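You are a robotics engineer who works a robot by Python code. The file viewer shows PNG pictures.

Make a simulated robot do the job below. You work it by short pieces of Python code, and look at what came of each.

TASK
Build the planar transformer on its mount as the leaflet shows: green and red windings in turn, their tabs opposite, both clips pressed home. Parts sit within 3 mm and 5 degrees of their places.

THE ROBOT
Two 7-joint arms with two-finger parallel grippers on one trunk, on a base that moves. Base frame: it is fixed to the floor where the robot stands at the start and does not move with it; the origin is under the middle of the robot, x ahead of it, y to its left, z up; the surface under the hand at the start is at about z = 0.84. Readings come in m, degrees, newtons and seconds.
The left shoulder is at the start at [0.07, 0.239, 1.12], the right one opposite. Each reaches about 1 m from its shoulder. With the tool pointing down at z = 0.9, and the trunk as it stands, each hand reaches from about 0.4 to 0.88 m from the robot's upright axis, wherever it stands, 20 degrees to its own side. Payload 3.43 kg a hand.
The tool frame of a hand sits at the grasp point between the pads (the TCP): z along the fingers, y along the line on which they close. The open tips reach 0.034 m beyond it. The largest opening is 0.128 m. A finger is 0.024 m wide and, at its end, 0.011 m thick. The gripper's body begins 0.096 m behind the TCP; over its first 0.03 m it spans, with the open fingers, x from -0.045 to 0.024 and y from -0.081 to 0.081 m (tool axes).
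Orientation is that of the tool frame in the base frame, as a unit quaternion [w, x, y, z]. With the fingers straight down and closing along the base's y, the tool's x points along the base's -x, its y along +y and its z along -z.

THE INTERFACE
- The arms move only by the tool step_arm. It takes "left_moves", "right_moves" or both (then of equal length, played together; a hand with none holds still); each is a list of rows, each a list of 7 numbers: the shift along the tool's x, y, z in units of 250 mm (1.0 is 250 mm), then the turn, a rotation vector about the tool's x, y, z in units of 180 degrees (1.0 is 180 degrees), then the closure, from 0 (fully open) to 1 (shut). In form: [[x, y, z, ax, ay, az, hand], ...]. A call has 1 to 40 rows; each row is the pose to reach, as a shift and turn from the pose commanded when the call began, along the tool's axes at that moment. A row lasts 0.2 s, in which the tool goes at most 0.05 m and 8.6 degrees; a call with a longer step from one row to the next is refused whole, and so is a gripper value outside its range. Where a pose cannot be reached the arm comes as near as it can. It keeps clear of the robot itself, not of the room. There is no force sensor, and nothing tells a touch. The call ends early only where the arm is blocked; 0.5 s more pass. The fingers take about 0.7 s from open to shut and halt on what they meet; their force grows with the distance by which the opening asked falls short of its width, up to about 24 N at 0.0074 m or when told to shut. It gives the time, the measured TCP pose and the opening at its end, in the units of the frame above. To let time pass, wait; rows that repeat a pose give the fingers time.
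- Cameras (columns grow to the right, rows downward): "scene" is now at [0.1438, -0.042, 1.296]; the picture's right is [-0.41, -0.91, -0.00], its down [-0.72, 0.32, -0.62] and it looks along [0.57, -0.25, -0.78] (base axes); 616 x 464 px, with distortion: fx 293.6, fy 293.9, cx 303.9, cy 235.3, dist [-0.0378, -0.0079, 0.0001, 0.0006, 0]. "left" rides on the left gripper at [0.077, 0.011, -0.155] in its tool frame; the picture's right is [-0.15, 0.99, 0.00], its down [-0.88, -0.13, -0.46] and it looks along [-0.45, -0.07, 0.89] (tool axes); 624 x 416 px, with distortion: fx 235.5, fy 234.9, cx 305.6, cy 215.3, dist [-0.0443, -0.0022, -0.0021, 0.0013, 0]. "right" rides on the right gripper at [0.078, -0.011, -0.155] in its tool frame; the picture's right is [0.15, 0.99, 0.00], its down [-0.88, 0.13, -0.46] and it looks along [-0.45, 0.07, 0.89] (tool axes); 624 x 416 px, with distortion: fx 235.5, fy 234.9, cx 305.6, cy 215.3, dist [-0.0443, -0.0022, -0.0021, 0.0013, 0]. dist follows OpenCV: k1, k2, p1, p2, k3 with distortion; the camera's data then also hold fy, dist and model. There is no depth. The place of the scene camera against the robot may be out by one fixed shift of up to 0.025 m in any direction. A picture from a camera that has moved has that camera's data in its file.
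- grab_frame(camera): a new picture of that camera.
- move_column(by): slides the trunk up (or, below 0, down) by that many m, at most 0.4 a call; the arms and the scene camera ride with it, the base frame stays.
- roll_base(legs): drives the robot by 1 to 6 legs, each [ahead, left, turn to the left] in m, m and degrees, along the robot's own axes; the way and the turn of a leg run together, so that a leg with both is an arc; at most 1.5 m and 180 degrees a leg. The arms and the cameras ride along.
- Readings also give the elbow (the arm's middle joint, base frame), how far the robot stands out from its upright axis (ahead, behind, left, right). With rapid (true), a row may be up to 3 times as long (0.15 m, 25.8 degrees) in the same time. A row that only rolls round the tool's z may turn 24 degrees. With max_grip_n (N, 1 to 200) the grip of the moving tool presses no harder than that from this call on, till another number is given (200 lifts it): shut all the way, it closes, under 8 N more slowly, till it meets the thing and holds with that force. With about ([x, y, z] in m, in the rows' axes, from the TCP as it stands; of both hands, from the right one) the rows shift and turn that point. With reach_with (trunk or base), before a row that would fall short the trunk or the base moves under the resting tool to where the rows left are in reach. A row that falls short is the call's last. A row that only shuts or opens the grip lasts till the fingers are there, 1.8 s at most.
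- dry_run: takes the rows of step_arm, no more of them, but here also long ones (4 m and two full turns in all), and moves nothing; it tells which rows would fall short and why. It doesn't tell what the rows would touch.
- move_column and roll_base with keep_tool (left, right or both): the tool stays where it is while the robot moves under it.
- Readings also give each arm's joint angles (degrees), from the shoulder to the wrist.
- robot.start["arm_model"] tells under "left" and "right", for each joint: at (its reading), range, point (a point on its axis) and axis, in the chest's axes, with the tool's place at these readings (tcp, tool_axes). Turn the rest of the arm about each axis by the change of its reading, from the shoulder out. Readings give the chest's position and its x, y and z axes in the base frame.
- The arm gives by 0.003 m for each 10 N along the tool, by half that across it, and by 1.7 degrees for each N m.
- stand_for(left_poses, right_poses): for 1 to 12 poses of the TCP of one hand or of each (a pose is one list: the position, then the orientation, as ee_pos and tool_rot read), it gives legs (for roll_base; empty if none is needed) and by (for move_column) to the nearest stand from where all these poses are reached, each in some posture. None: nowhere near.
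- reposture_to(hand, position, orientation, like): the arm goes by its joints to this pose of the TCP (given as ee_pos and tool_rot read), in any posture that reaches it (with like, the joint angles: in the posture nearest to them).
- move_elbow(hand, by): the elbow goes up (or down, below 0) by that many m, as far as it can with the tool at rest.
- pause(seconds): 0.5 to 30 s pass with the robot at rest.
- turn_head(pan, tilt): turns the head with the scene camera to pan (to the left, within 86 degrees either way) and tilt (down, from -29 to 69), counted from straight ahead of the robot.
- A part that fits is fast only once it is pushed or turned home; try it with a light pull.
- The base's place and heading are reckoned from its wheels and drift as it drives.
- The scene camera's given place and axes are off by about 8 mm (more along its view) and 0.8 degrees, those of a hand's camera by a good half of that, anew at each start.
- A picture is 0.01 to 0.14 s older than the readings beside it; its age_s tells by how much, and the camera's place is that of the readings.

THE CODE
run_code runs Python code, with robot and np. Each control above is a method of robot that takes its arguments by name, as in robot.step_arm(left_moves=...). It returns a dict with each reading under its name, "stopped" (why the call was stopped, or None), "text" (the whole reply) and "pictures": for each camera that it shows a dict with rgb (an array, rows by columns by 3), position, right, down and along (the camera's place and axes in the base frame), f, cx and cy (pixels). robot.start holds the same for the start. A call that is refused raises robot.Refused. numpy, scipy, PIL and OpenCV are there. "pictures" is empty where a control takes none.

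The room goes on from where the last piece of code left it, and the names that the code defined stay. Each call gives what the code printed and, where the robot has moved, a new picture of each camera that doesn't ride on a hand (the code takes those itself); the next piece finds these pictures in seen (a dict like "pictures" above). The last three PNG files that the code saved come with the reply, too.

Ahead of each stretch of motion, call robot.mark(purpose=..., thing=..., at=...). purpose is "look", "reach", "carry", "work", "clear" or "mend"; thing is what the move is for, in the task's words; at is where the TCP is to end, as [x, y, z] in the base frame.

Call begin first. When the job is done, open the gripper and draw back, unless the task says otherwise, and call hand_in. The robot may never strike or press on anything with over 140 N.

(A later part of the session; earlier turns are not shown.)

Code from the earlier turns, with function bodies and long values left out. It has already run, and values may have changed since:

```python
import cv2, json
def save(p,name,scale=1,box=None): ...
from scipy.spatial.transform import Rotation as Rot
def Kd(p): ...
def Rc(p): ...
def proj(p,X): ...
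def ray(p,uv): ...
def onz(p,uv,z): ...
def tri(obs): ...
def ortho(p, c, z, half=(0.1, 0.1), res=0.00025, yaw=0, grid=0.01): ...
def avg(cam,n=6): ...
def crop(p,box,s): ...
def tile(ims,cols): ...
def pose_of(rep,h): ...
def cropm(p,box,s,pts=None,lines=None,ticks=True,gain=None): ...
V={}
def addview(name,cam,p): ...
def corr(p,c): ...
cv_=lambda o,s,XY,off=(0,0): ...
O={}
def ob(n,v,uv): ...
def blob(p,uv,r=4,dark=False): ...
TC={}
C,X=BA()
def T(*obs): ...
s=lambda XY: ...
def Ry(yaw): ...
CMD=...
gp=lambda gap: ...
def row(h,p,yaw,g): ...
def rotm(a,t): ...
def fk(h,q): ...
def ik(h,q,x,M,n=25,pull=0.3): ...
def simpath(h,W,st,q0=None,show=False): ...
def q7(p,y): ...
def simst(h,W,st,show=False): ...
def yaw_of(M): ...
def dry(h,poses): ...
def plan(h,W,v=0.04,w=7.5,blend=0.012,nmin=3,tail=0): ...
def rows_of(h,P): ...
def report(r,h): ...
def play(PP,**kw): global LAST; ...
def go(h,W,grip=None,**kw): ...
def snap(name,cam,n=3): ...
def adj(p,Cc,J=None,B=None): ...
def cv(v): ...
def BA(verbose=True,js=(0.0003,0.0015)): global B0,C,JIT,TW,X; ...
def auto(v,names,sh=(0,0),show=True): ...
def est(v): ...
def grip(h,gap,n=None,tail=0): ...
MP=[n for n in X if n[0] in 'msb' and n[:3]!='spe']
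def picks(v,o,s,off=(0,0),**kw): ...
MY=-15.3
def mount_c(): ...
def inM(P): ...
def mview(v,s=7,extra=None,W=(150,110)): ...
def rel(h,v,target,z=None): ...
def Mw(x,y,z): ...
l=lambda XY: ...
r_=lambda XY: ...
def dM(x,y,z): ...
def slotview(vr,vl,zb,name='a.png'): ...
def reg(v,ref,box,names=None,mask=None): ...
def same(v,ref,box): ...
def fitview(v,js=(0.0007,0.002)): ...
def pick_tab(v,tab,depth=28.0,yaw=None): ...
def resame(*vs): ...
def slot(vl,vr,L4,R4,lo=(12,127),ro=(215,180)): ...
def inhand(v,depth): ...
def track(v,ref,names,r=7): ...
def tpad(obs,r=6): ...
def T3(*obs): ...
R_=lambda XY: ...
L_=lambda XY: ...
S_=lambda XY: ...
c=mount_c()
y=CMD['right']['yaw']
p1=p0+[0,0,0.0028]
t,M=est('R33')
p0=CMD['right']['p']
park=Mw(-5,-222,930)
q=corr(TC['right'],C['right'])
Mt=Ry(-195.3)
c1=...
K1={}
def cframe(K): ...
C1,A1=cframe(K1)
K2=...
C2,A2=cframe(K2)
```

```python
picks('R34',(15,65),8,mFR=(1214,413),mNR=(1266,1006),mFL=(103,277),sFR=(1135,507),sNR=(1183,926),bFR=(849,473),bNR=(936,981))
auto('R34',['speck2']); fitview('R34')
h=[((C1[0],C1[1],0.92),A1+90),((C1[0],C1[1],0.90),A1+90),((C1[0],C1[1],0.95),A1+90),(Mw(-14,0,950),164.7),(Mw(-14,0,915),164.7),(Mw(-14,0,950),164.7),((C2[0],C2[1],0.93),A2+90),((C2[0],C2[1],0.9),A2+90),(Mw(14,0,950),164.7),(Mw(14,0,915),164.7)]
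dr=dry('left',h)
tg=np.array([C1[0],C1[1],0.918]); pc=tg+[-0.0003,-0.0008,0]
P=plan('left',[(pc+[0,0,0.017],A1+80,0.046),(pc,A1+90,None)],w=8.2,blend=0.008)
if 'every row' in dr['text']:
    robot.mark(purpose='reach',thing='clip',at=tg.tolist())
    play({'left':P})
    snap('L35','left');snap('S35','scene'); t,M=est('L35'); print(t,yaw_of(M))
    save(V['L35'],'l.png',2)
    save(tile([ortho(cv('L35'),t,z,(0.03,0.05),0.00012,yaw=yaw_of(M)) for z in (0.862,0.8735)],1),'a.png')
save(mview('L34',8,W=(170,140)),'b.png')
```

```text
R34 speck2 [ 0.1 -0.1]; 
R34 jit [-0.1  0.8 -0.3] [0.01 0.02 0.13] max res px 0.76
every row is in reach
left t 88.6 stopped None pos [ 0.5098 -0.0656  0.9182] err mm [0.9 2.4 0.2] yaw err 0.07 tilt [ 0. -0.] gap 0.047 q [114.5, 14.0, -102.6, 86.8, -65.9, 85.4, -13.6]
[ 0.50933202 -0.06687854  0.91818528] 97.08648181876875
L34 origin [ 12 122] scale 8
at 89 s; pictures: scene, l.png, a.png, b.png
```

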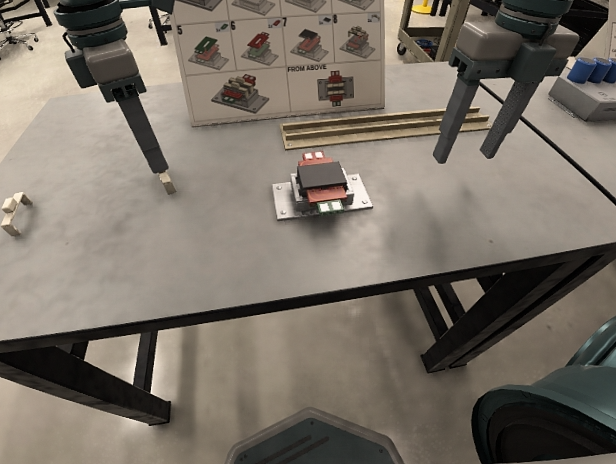

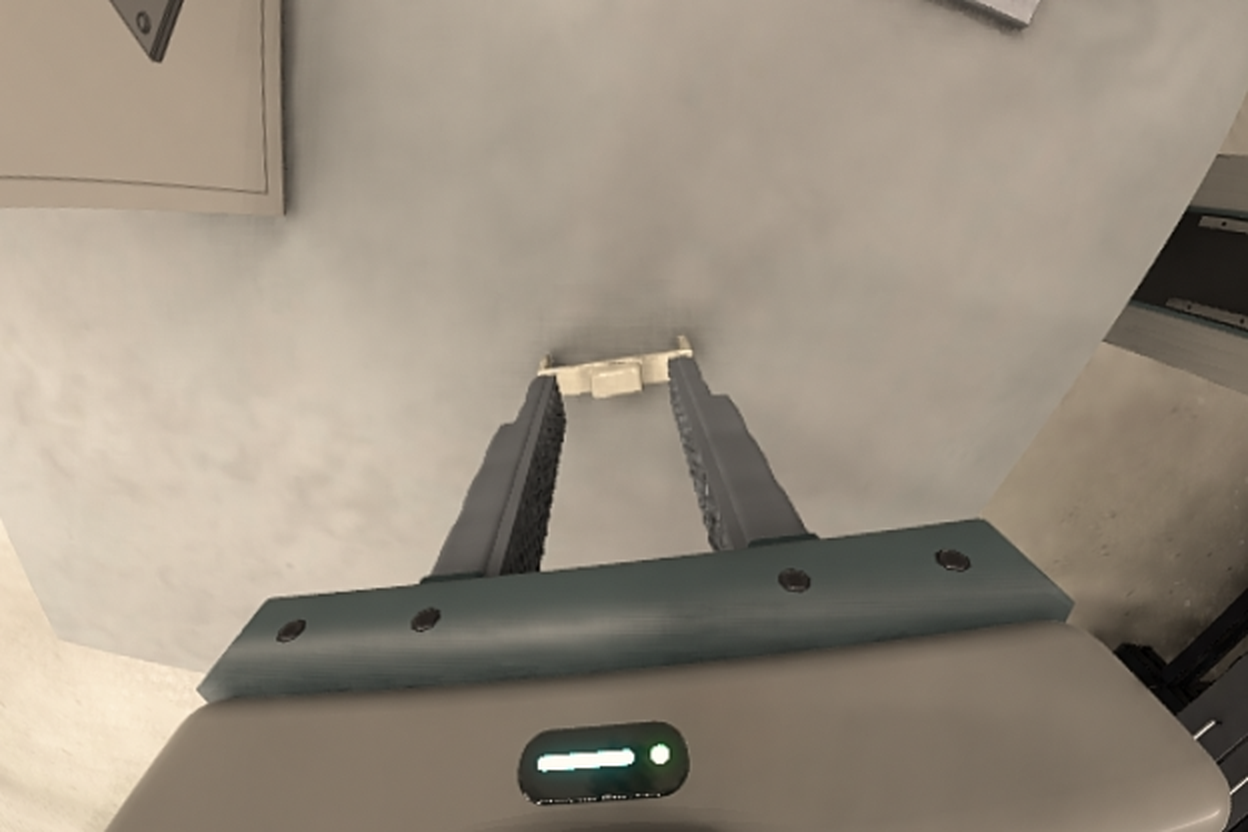

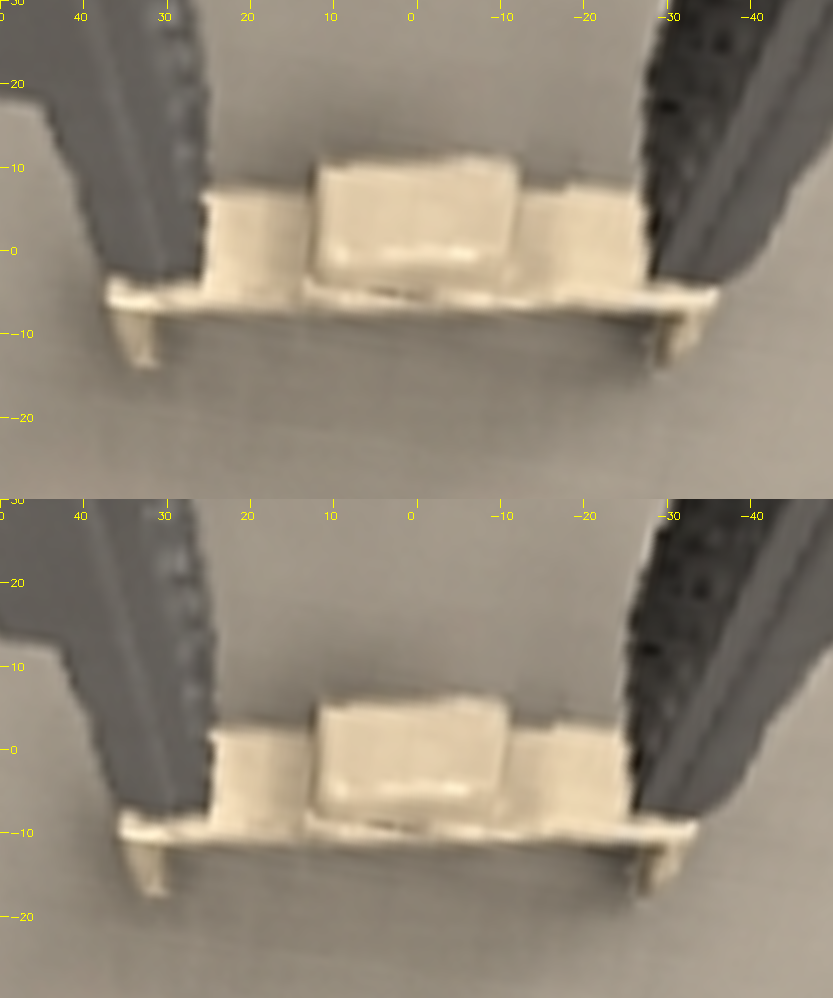

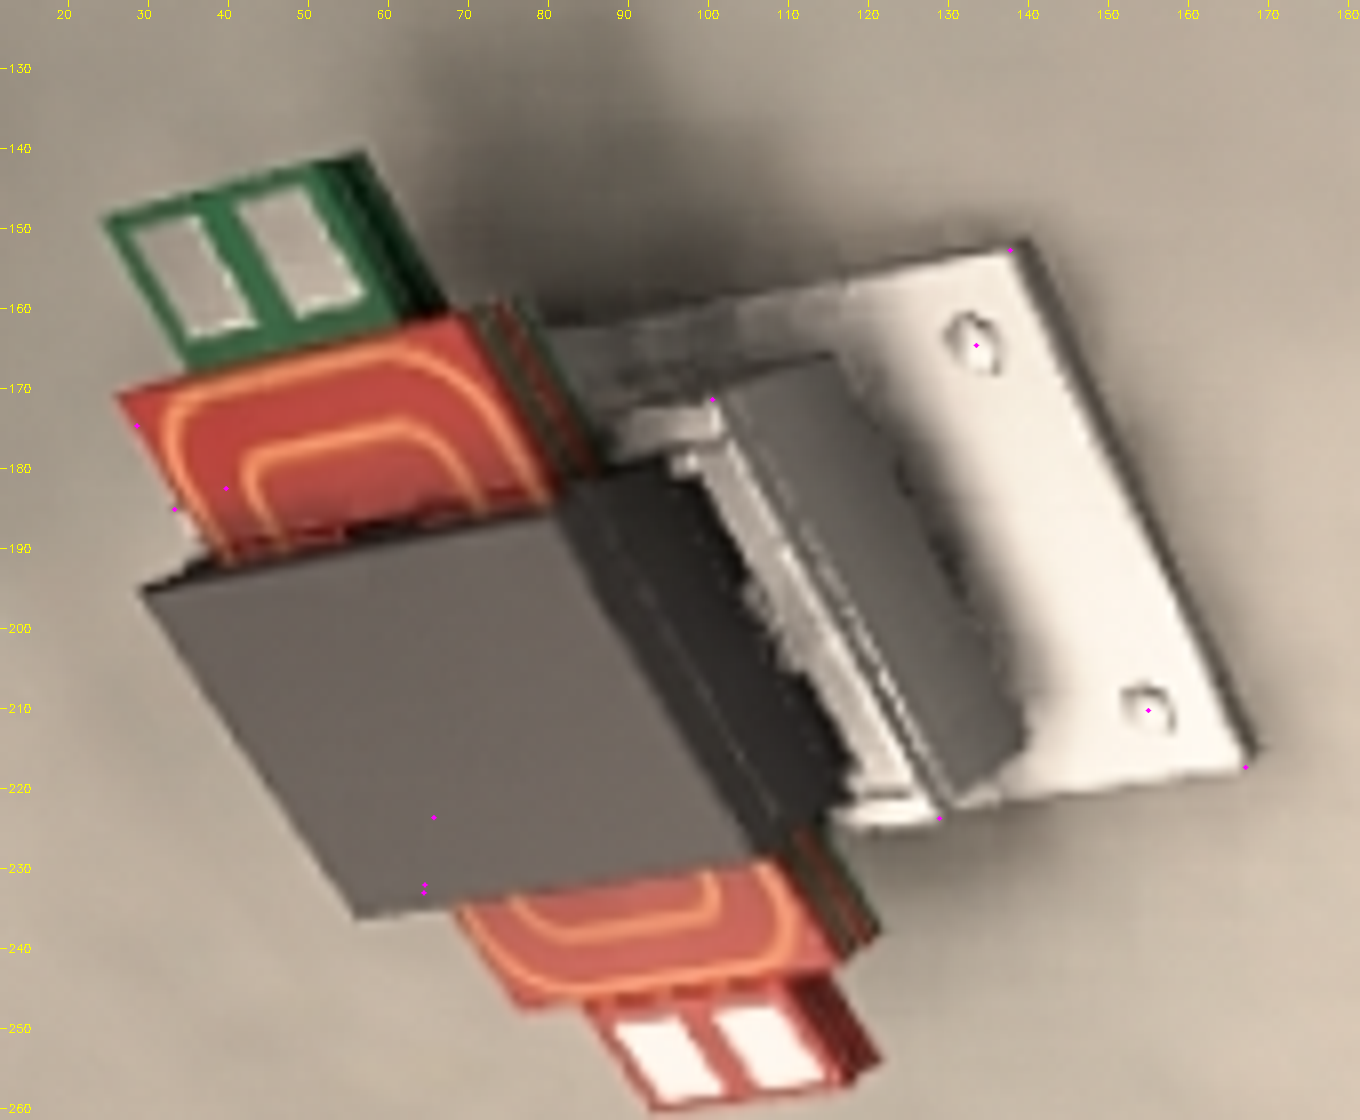

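```python
IP={}
for n,a,b in [('FL',(100,476),(750,861)),('FR',(642,541),(356,920)),('NR',(726,970),(139,597)),('NL',(222,898),(549,513))]:
    IP[n]=T3(('R34',(15,65),8,a),('L34',(12,122),8,b))
print(np.mean(list(IP.values()),0))
def dT(h,f,l,z): return Rot.from_euler('z',CMD[h]['yaw'],degrees=True).as_matrix()@np.array([f,l,z])/1000
pc=CMD['left']['p']+dT('left',0.7,0.4,-19.2)
robot.mark(purpose='reach',thing='clip',at=pc.tolist())
go('left',[(pc+[0,0,0.008],None,0.04),(pc,None,None)],v=0.012,blend=0.002)
r=grip('left',0.0,24)
snap('L36','left'); t36,M=est('L36'); print(t36,yaw_of(M))
save(cropm(V['L36'],(250,150,370,235),10),'b.png')
save(ortho(cv('L36'),t36,0.862,(0.03,0.05),0.0001,yaw=yaw_of(M)),'a.png')
```

```text
[ 24.4  32.6 885. ] [[0.0, 0.0], [0.0, 0.0]]
[ 25.  -32.7 884.7] [[-0.1, -0.3], [-0.2, -0.2]]
[-24.  -32.2 885.1] [[-0.1, -0.5], [-0.4, -0.3]]
[-24.6  33.  884.9] [[-0.1, -0.1], [-0.1, -0.1]]
[2.00000e-01 1.75000e-01 8.84925e+02]
left t 89.8 stopped None pos [ 0.5077 -0.0659  0.8983] err mm [-0.7  1.4 -0.5] yaw err 0.07 tilt [-0.25  0.07] gap 0.04 q [113.2, 14.2, -103.2, 87.9, -67.0, 84.2, -12.8]
left t 90.4 stopped None pos [ 0.5081 -0.0655  0.8987] err mm [-0.3  1.8 -0.1] yaw err 0.07 tilt [ 0.25 -0.07] gap 0.023 q [113.3, 14.4, -103.2, 88.3, -67.4, 83.8, -12.5]
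[ 0.50867981 -0.06639272  0.90061332] 97.25973542233925
at 90 s; pictures: scene, b.png, a.png
```

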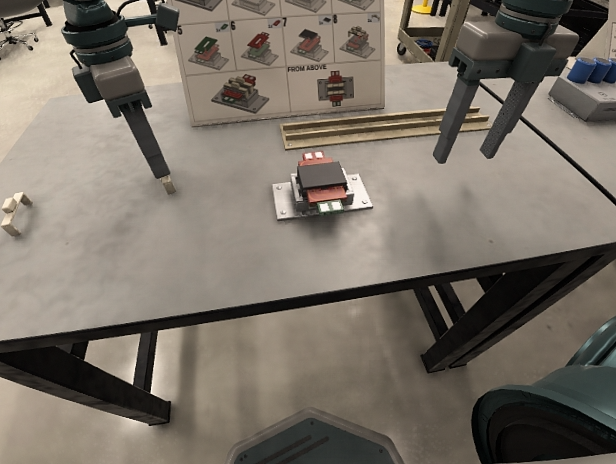

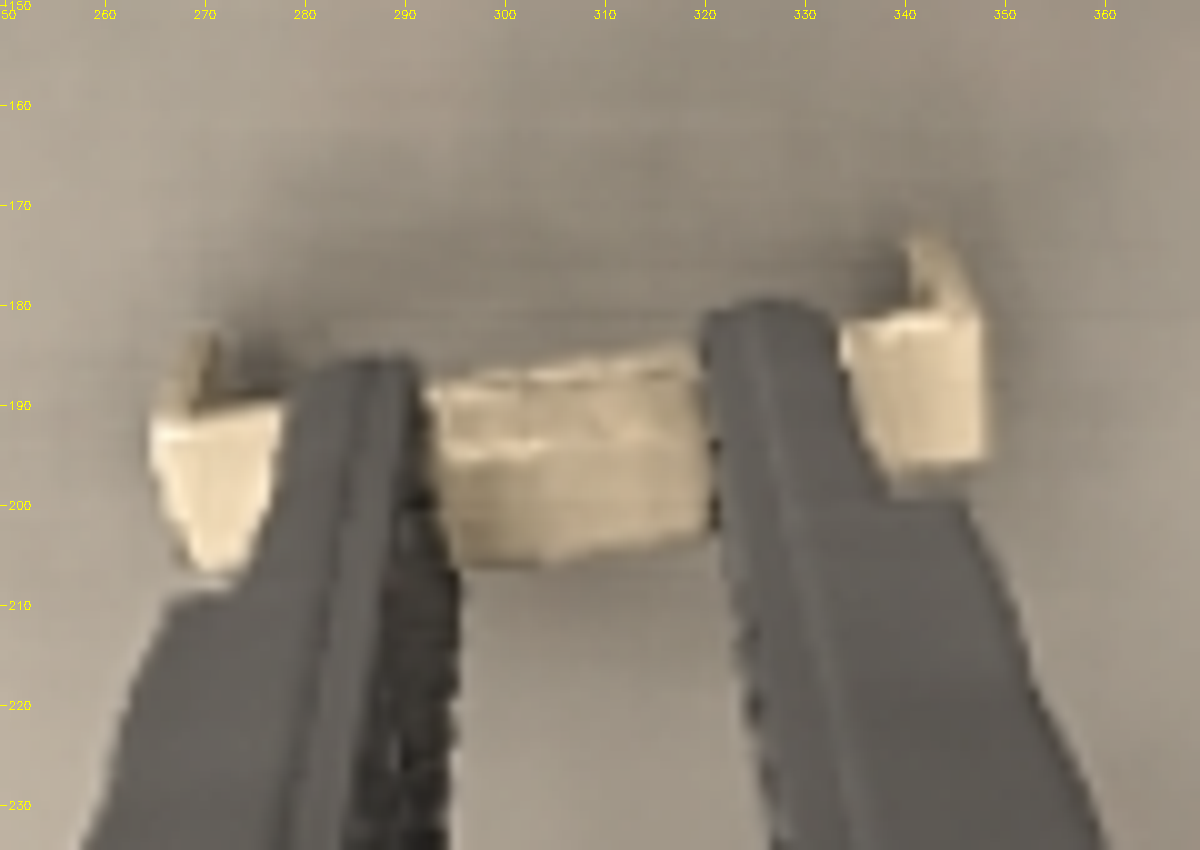

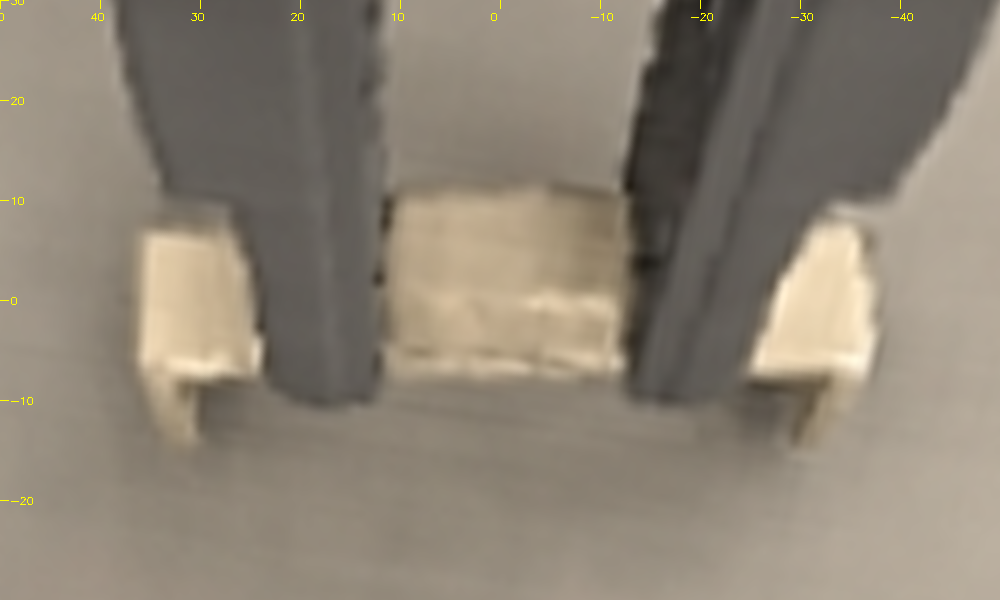

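```python
p0=CMD['left']['p']; tg=Mw(-14.0,-0.2,950); pc=tg+[0.0003,-0.0005,0]
robot.mark(purpose='carry',thing='clip',at=tg.tolist())
go('left',[(p0+[0,0,0.03],None,None),(p0+(pc-p0)*0.35+[0,0,0.047],120,None),(pc+[0,0,0.014],164.7,None),(pc,None,None)],v=0.035,blend=0.009,tail=1)
snap('L37','left');snap('R37','right');snap('S37','scene')
RB=(490,20,545,70)
same('R37','R34',RB); print(reg('R37','R34',(150,108,180,200)),blob(V['R37'],O['speck2']['R34'],5,True)-O['speck2']['R34'])
save(cropm(V['L37'],(225,105,385,245),9,pts=proj(cv('L37'),[X[n] for n in MP])),'a.png')
save(cropm(V['R37'],(0,65,185,225),8,pts=proj(cv('R37'),[X[n] for n in MP])),'b.png'); save(mview('S37',11,W=(115,100)),'c.png')
```

```text
left t 93.3 stopped None pos [ 0.3465 -0.2844  0.9485] err mm [ 1.1  1.7 -1.5] yaw err -0.1 tilt [-0.11  0.02] gap 0.023 q [130.2, -12.3, -105.5, 84.7, -46.8, 73.7, 69.7]
R37 shift [-0.55  0.43] 0.993
(array([-0.16293335,  0.2877655 ]), 0.9528928661003936) [0.00304414 0.19423854]
S37 origin [263 142] scale 11
at 93 s; pictures: scene, a.png, b.png, c.png
```

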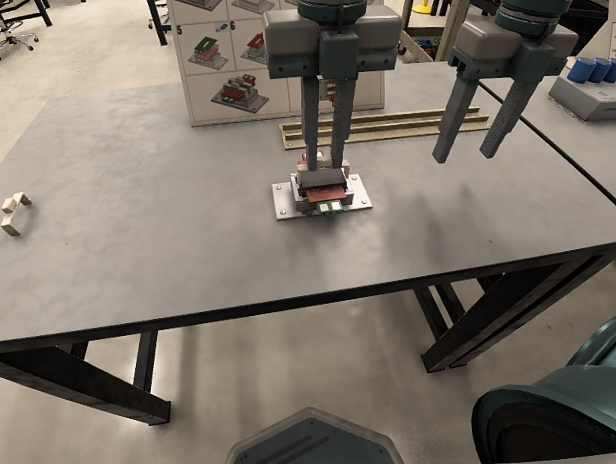

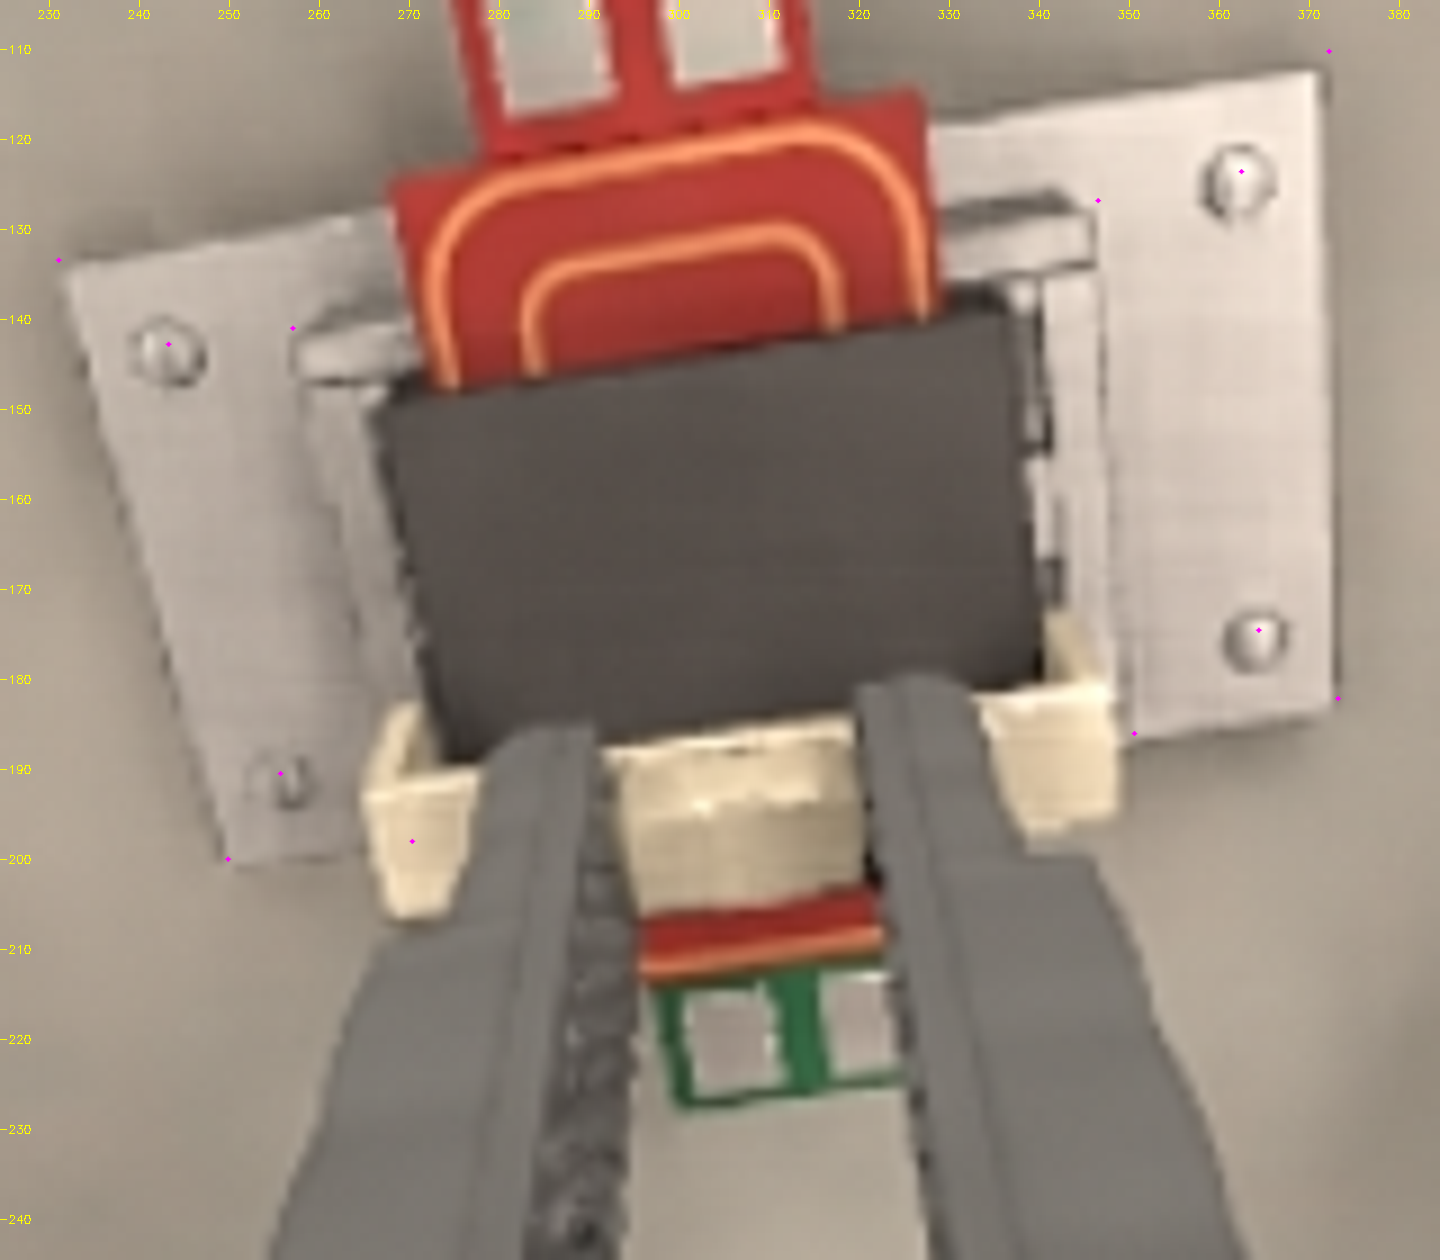

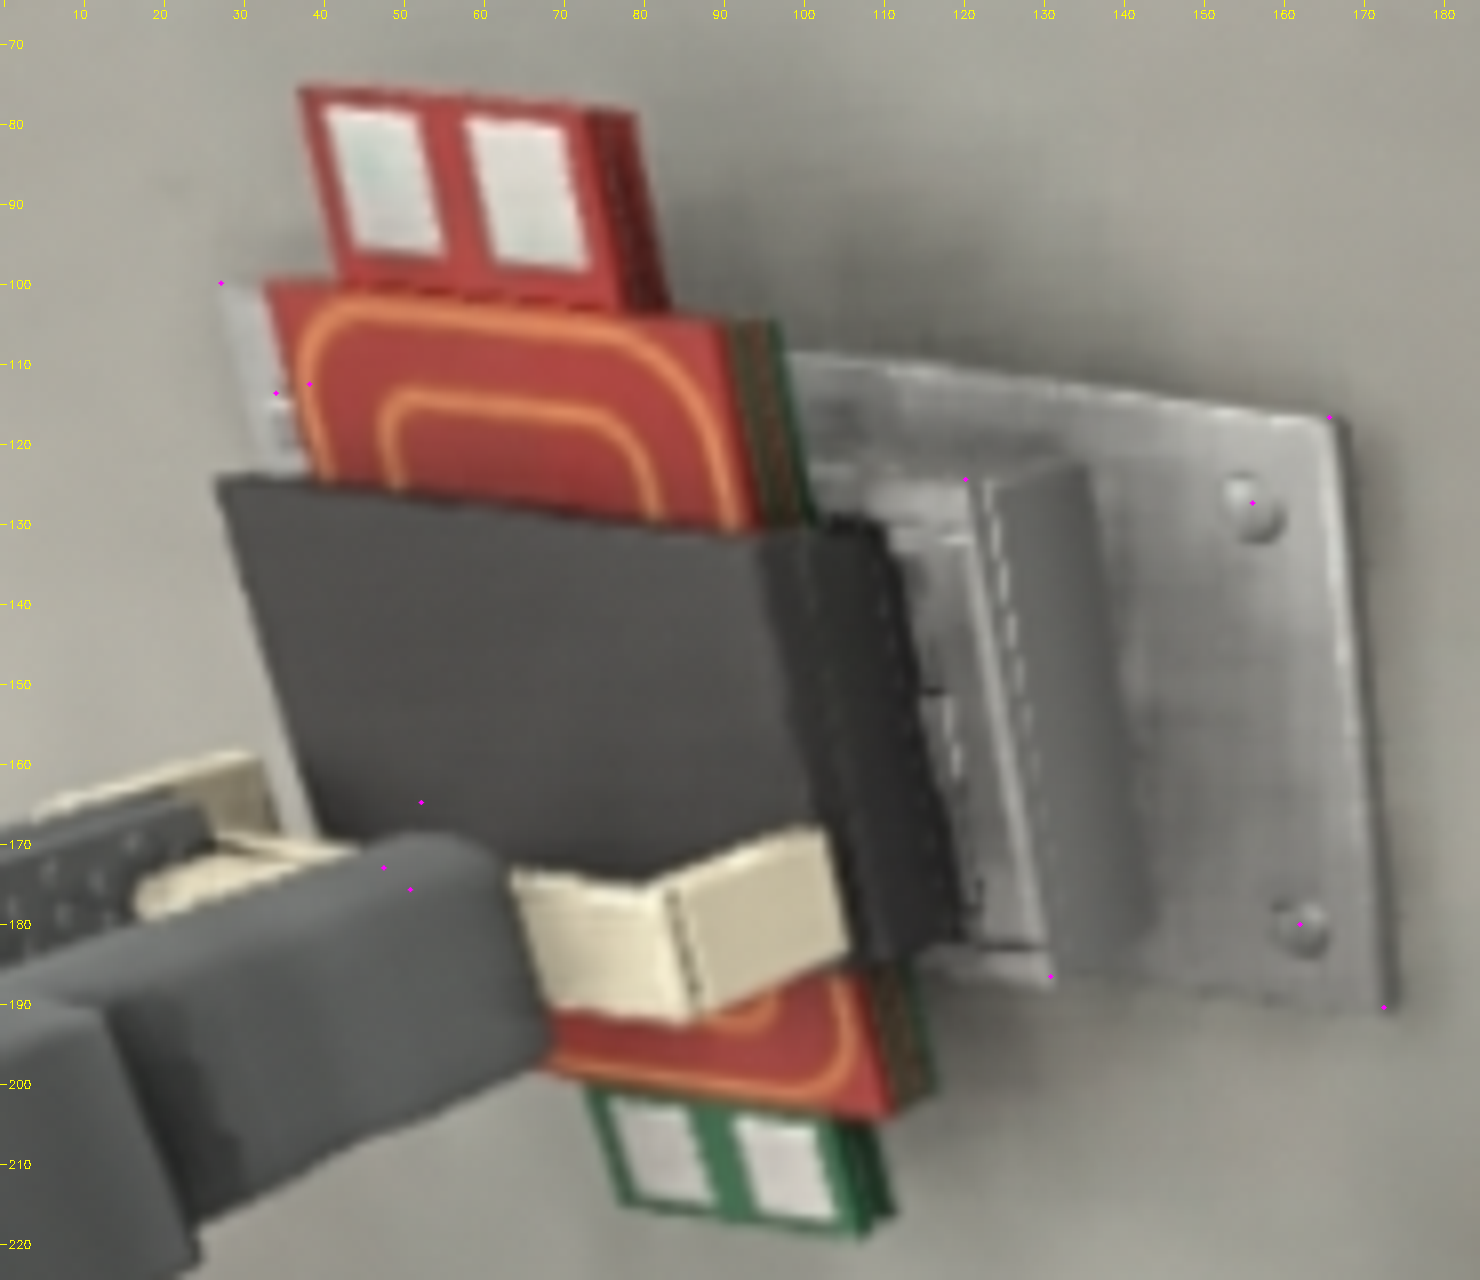

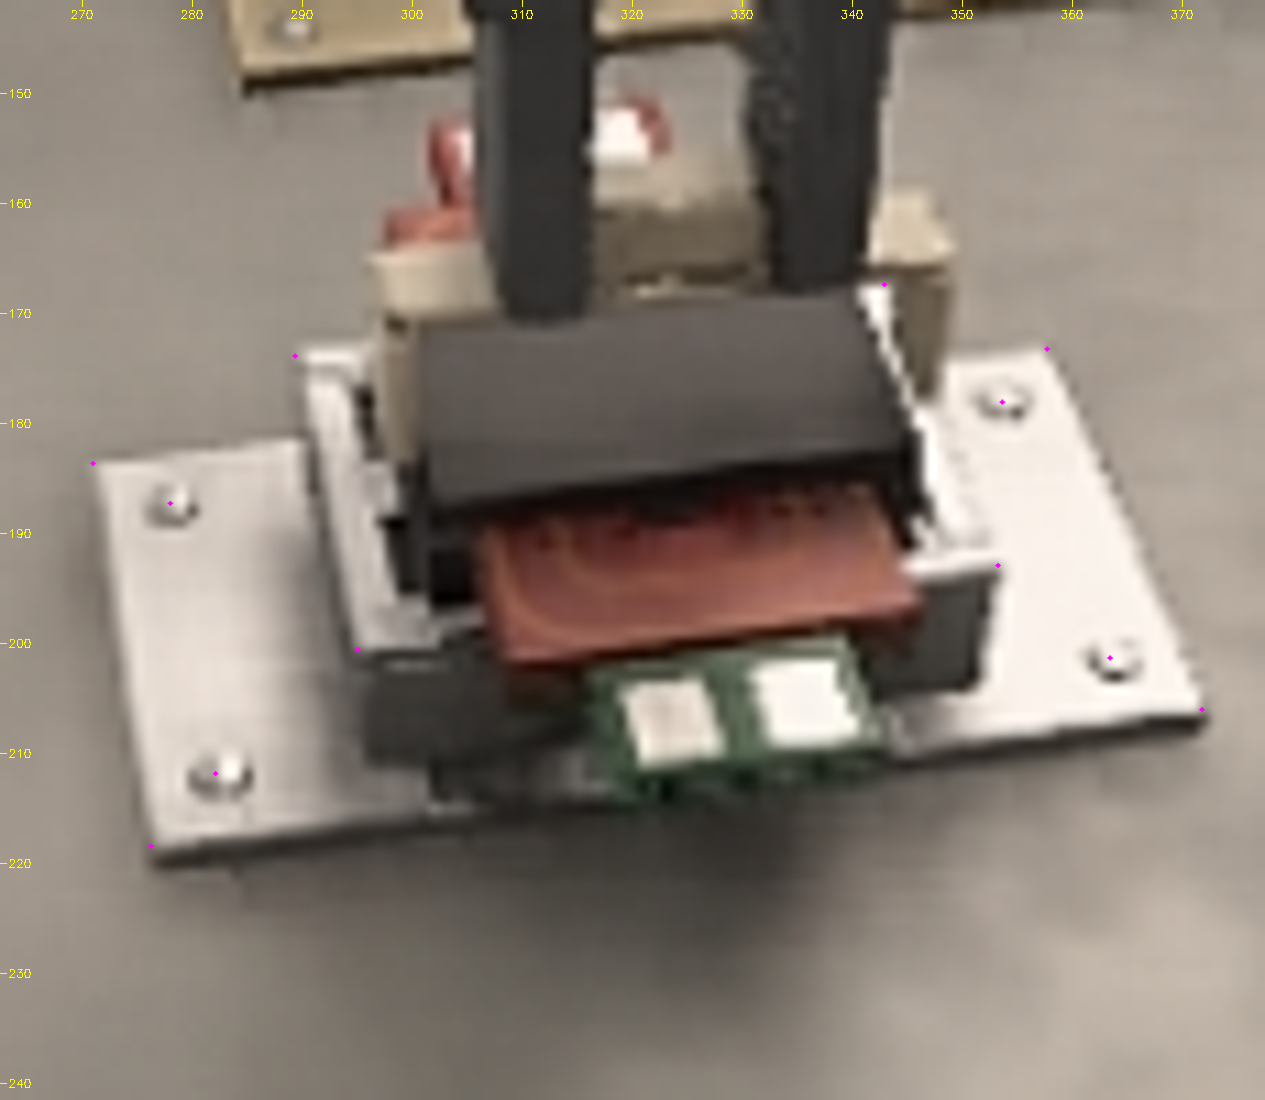

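```python
picks('L37',(225,105),9,mFL=(61,269),mFR=(1320,71),mNL=(231,867),mNR=(1335,711),sFL=(169,352),sFR=(1238,183),sNL=(279,781),sNR=(1256,641),bFL=(293,338),bFR=(1093,212))
fitview('L37'); t,M=est('L37'); print('tool',inM(t),yaw_of(M),np.degrees(M[:2,2]))
same('R37','R34',(35,72,82,100))
L_=lambda XY:('L37',(225,105),9,XY); R_=lambda XY:('R37',(0,65),8,XY)
print('right foot outer far'); T3(L_((1076,612)),R_((822,826)))
print('right top outer far'); T3(L_((1112,702)),R_((667,893)))
print('right top outer near'); T3(L_((1120,817)),R_((695,1024)))
print('left foot inner far'); T3(L_((418,703)),R_((258,757)))
print('plate FR'); T3(L_((1008,311)),R_((757,543)))
print('plate FL'); T3(L_((372,408)),R_((216,482)))
save(tile([ortho(cv('L37'),c,z,(0.04,0.05),0.00013,yaw=MY) for z in (0.866,0.885,t[2]-0.061,t[2]-0.037)],2),'a.png')
```

```text
L37 jit [ 0.7 -0.5  0.5] [-0.03 -0.1   0.07] max res px 0.73
tool [-1.270e+01  8.000e-01  9.496e+02] 164.6349135527291 [0.03014163 0.03460436]
R37 shift [-0.54  0.55] 0.987
right foot outer far
[ -5.5 -35.9 887.7] [[-0.1, -0.3], [0.0, 0.4]]
right top outer far
[ -7.1 -35.9 909.7] [[-0.2, -1.0], [-0.0, 1.1]]
right top outer near
[-20.3 -36.  910.1] [[0.1, 0.3], [0.0, -0.3]]
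left foot inner far
[ -6.   34.8 887.4] [[0.1, 0.4], [-0.0, -0.4]]
plate FR
[ 25.  -32.  883.8] [[0.0, 0.2], [-0.0, -0.2]]
plate FL
[ 24.8  33.2 884.4] [[0.2, 0.6], [-0.1, -0.7]]
at 93 s; pictures: a.png
```

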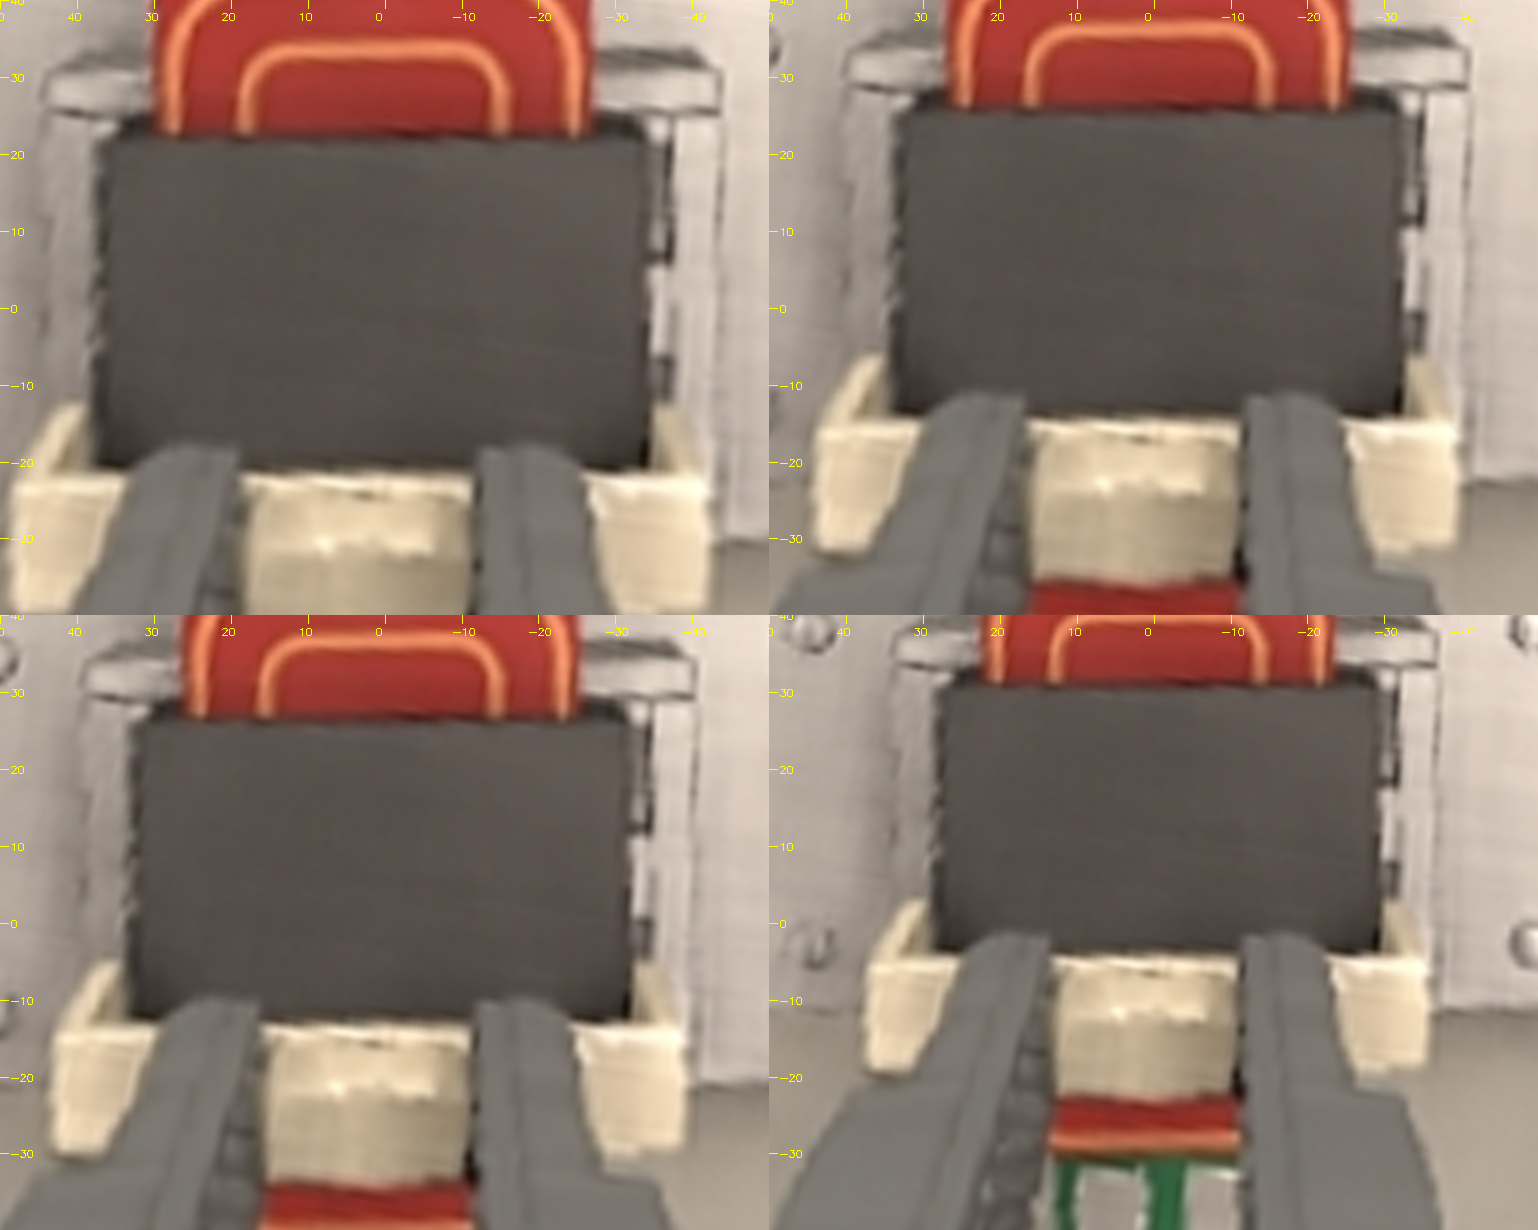

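```python
p0=CMD['left']['p']+dM(-1.7,-0.6,0)
robot.mark(purpose='carry',thing='clip',at=(p0+[0,0,-0.021]).tolist())
go('left',[(p0+[0,0,-0.0005],CMD['left']['yaw']+0.1,None),(p0+[0,0,-0.008],None,None)],v=0.0025,blend=0.0003,tail=1)
def look(n,ref,names,r=8):
    Lv,Rv='L%d'%n,'R%d'%n
    snap(Lv,'left');snap(Rv,'right');same(Rv,'R34',(35,72,82,100))
    p=cv(Lv)
    for k in names:
        u=np.round(O[k][ref]).astype(int); g=proj(p,X[k])[0]-O[k][ref]
        a=cv2.cvtColor(V[ref]['rgb'],cv2.COLOR_RGB2GRAY).astype(np.float32); b=cv2.cvtColor(V[Lv]['rgb'],cv2.COLOR_RGB2GRAY).astype(np.float32)
        Wm=np.float32([[1,0,u[0]-r+g[0]],[0,1,u[1]-r+g[1]]])
        try: cc,Wm=cv2.findTransformECC(a[u[1]-r:u[1]+r+1,u[0]-r:u[0]+r+1],b,Wm,cv2.MOTION_TRANSLATION,(3,100,1e-5),None,3)
        except Exception: continue
        d=Wm[:,2]-(u-r)
        if cc>0.88 and np.linalg.norm(d-g)<4: ob(k,Lv,O[k][ref]+d); print(k,end=' ')
    fitview(Lv); t,M=est(Lv); print('tool',inM(t),round(yaw_of(M),2),np.round(np.degrees(M[:2,2]),2))
    save(cropm(V[Lv],(225,115,390,235),8,pts=proj(cv(Lv),[X[k] for k in MP])),'a.png')
    save(cropm(V[Rv],(10,110,145,215),10),'b.png')
    return t
NM=['mFL','mFR','mNL','mNR','sFL','sFR','sNL','sNR','bFL','bFR']
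t=look(38,'L37',NM)
save(tile([ortho(cv('L38'),c,z,(0.04,0.05),0.00013,yaw=MY) for z in (t[2]-0.061,t[2]-0.037)],2),'c.png')
```

```text
left t 94.9 stopped None pos [ 0.3435 -0.2853  0.9419] err mm [-0.1  0.9 -0.1] yaw err -0.09 tilt [-0.11  0.02] gap 0.023 q [129.9, -12.5, -105.8, 85.5, -47.1, 72.8, 70.4]
R38 shift [-0.82  0.39] 0.99
mFL mFR mNR sFL sFR sNL sNR bFL bFR L38 jit [-0.4  0.7  0.9] [0.08 0.03 0.04] max res px 0.68
tool [-1.470e+01 -4.000e-01  9.418e+02] 164.69 [-0.13  0.1 ]
at 95 s; pictures: scene, a.png, b.png, c.png
```

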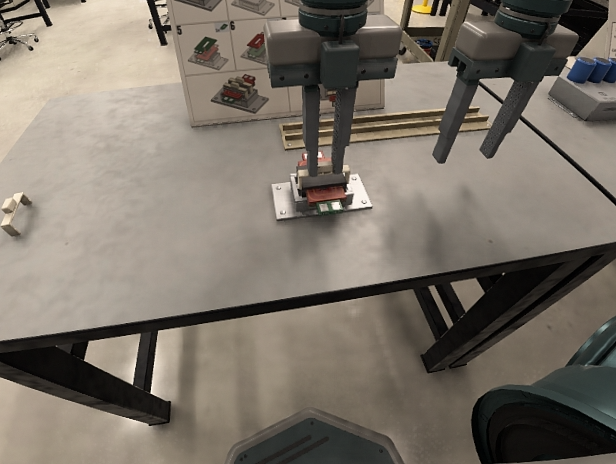

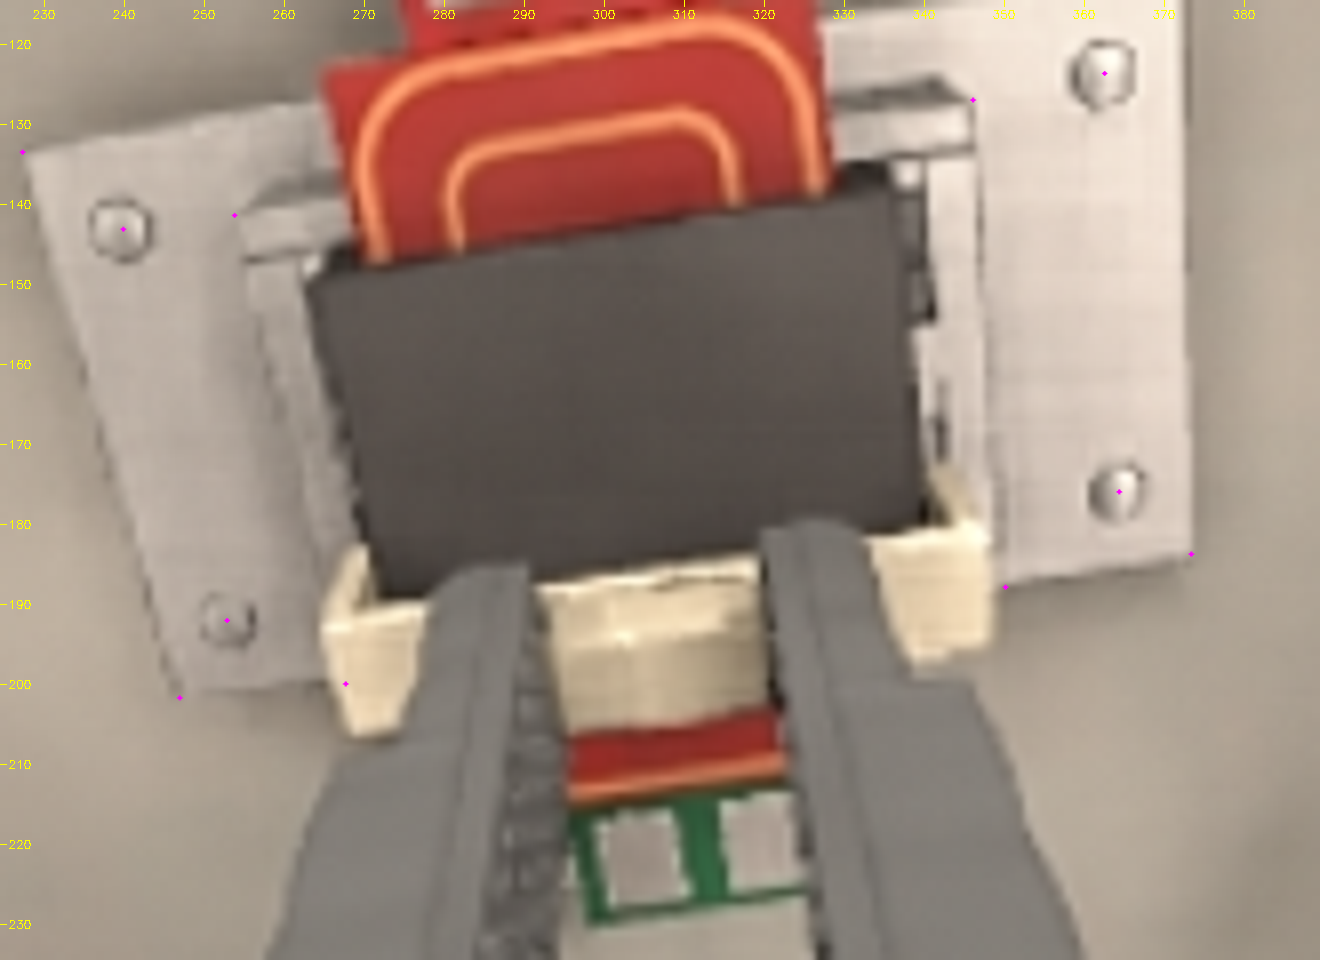

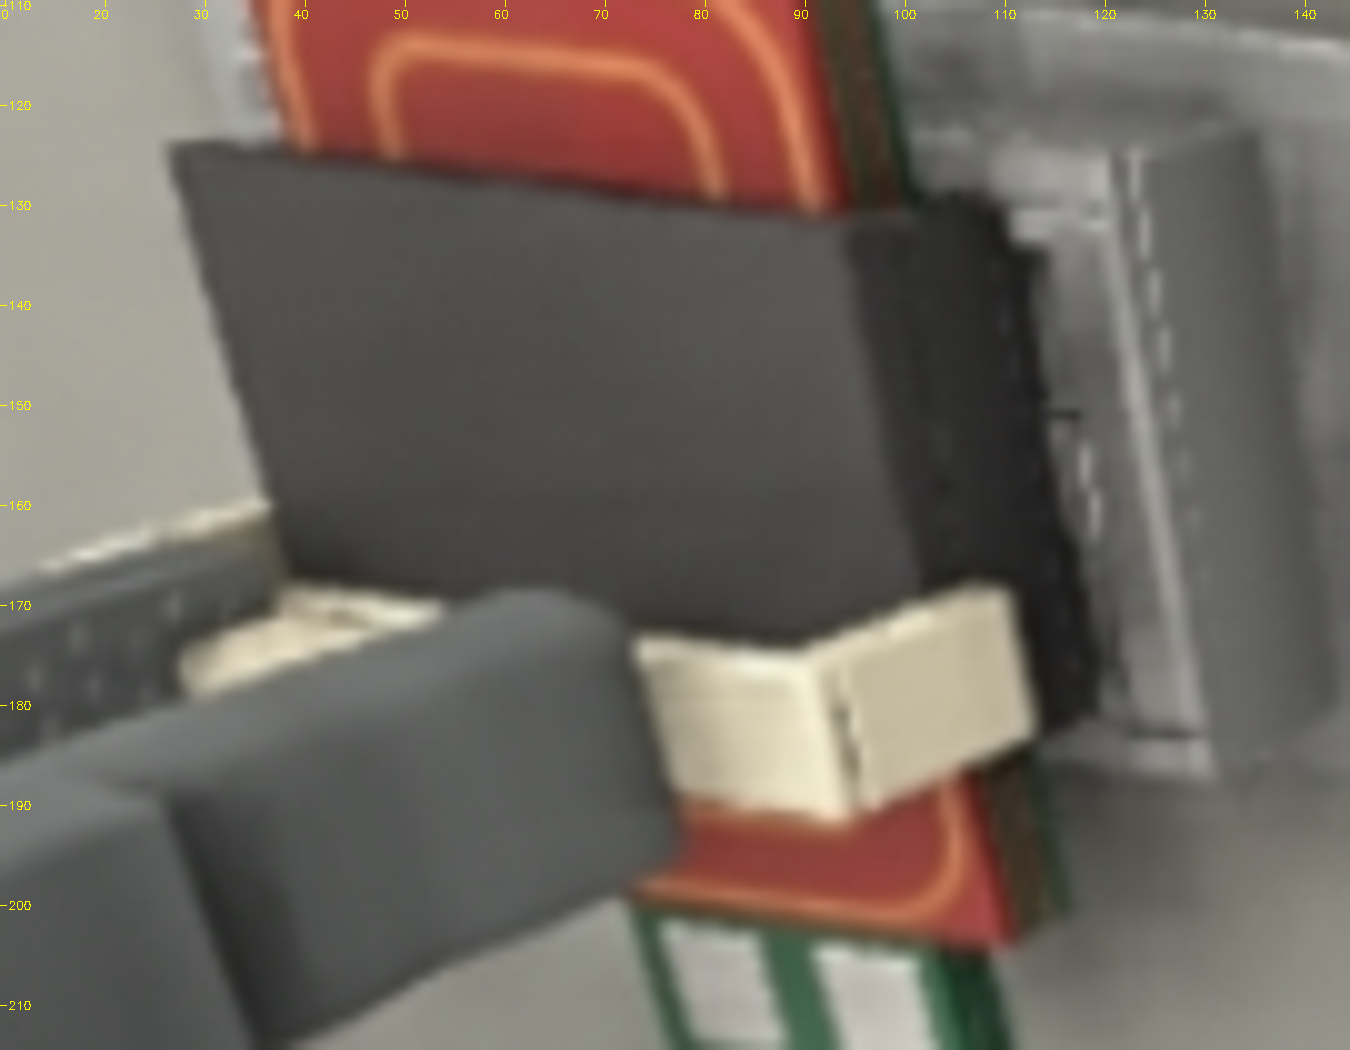

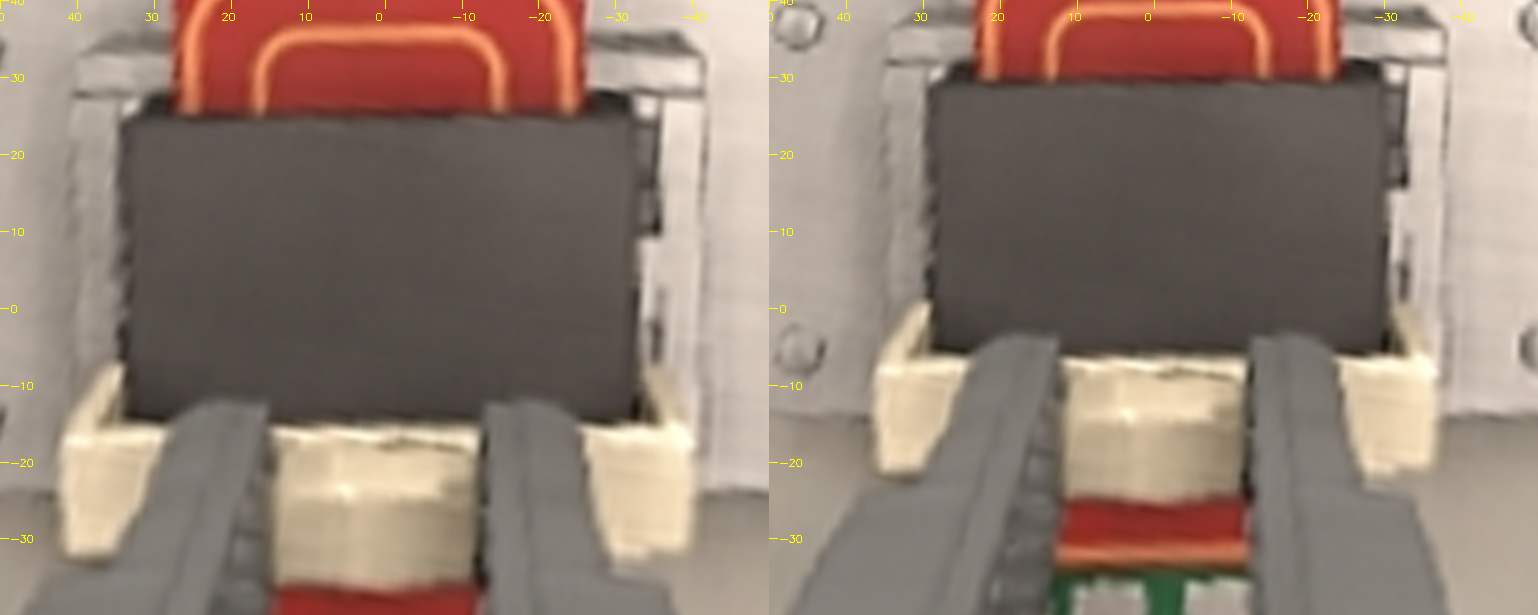

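```python
p0=CMD['left']['p']+dM(0.2,0.4,0)
go('left',[(p0+[0,0,-0.002],None,None),(p0+[0,0,-0.0168],None,None)],v=0.004,blend=0.0005,tail=1)
t=look(39,'L37',NM)
save(tile([ortho(cv('L39'),c,z,(0.04,0.05),0.00013,yaw=MY) for z in (0.866,t[2]-0.037)],2),'c.png')
```

```text
left t 96.7 stopped None pos [ 0.3453 -0.2845  0.9257] err mm [1.4 1.4 0.5] yaw err -0.09 tilt [-0.02 -0.11] gap 0.023 q [128.9, -12.7, -106.7, 86.6, -48.2, 71.0, 71.1]
R39 shift [-0.72  0.31] 0.989
mFL mFR mNR sFL sFR sNR bFL bFR L39 jit [ 0.3 -0.   0.2] [ 0.01 -0.09  0.04] max res px 0.61
tool [-1.380e+01  1.000e-01  9.268e+02] 164.75 [-0.07 -0.1 ]
at 97 s; pictures: scene, a.png, b.png, c.png
```

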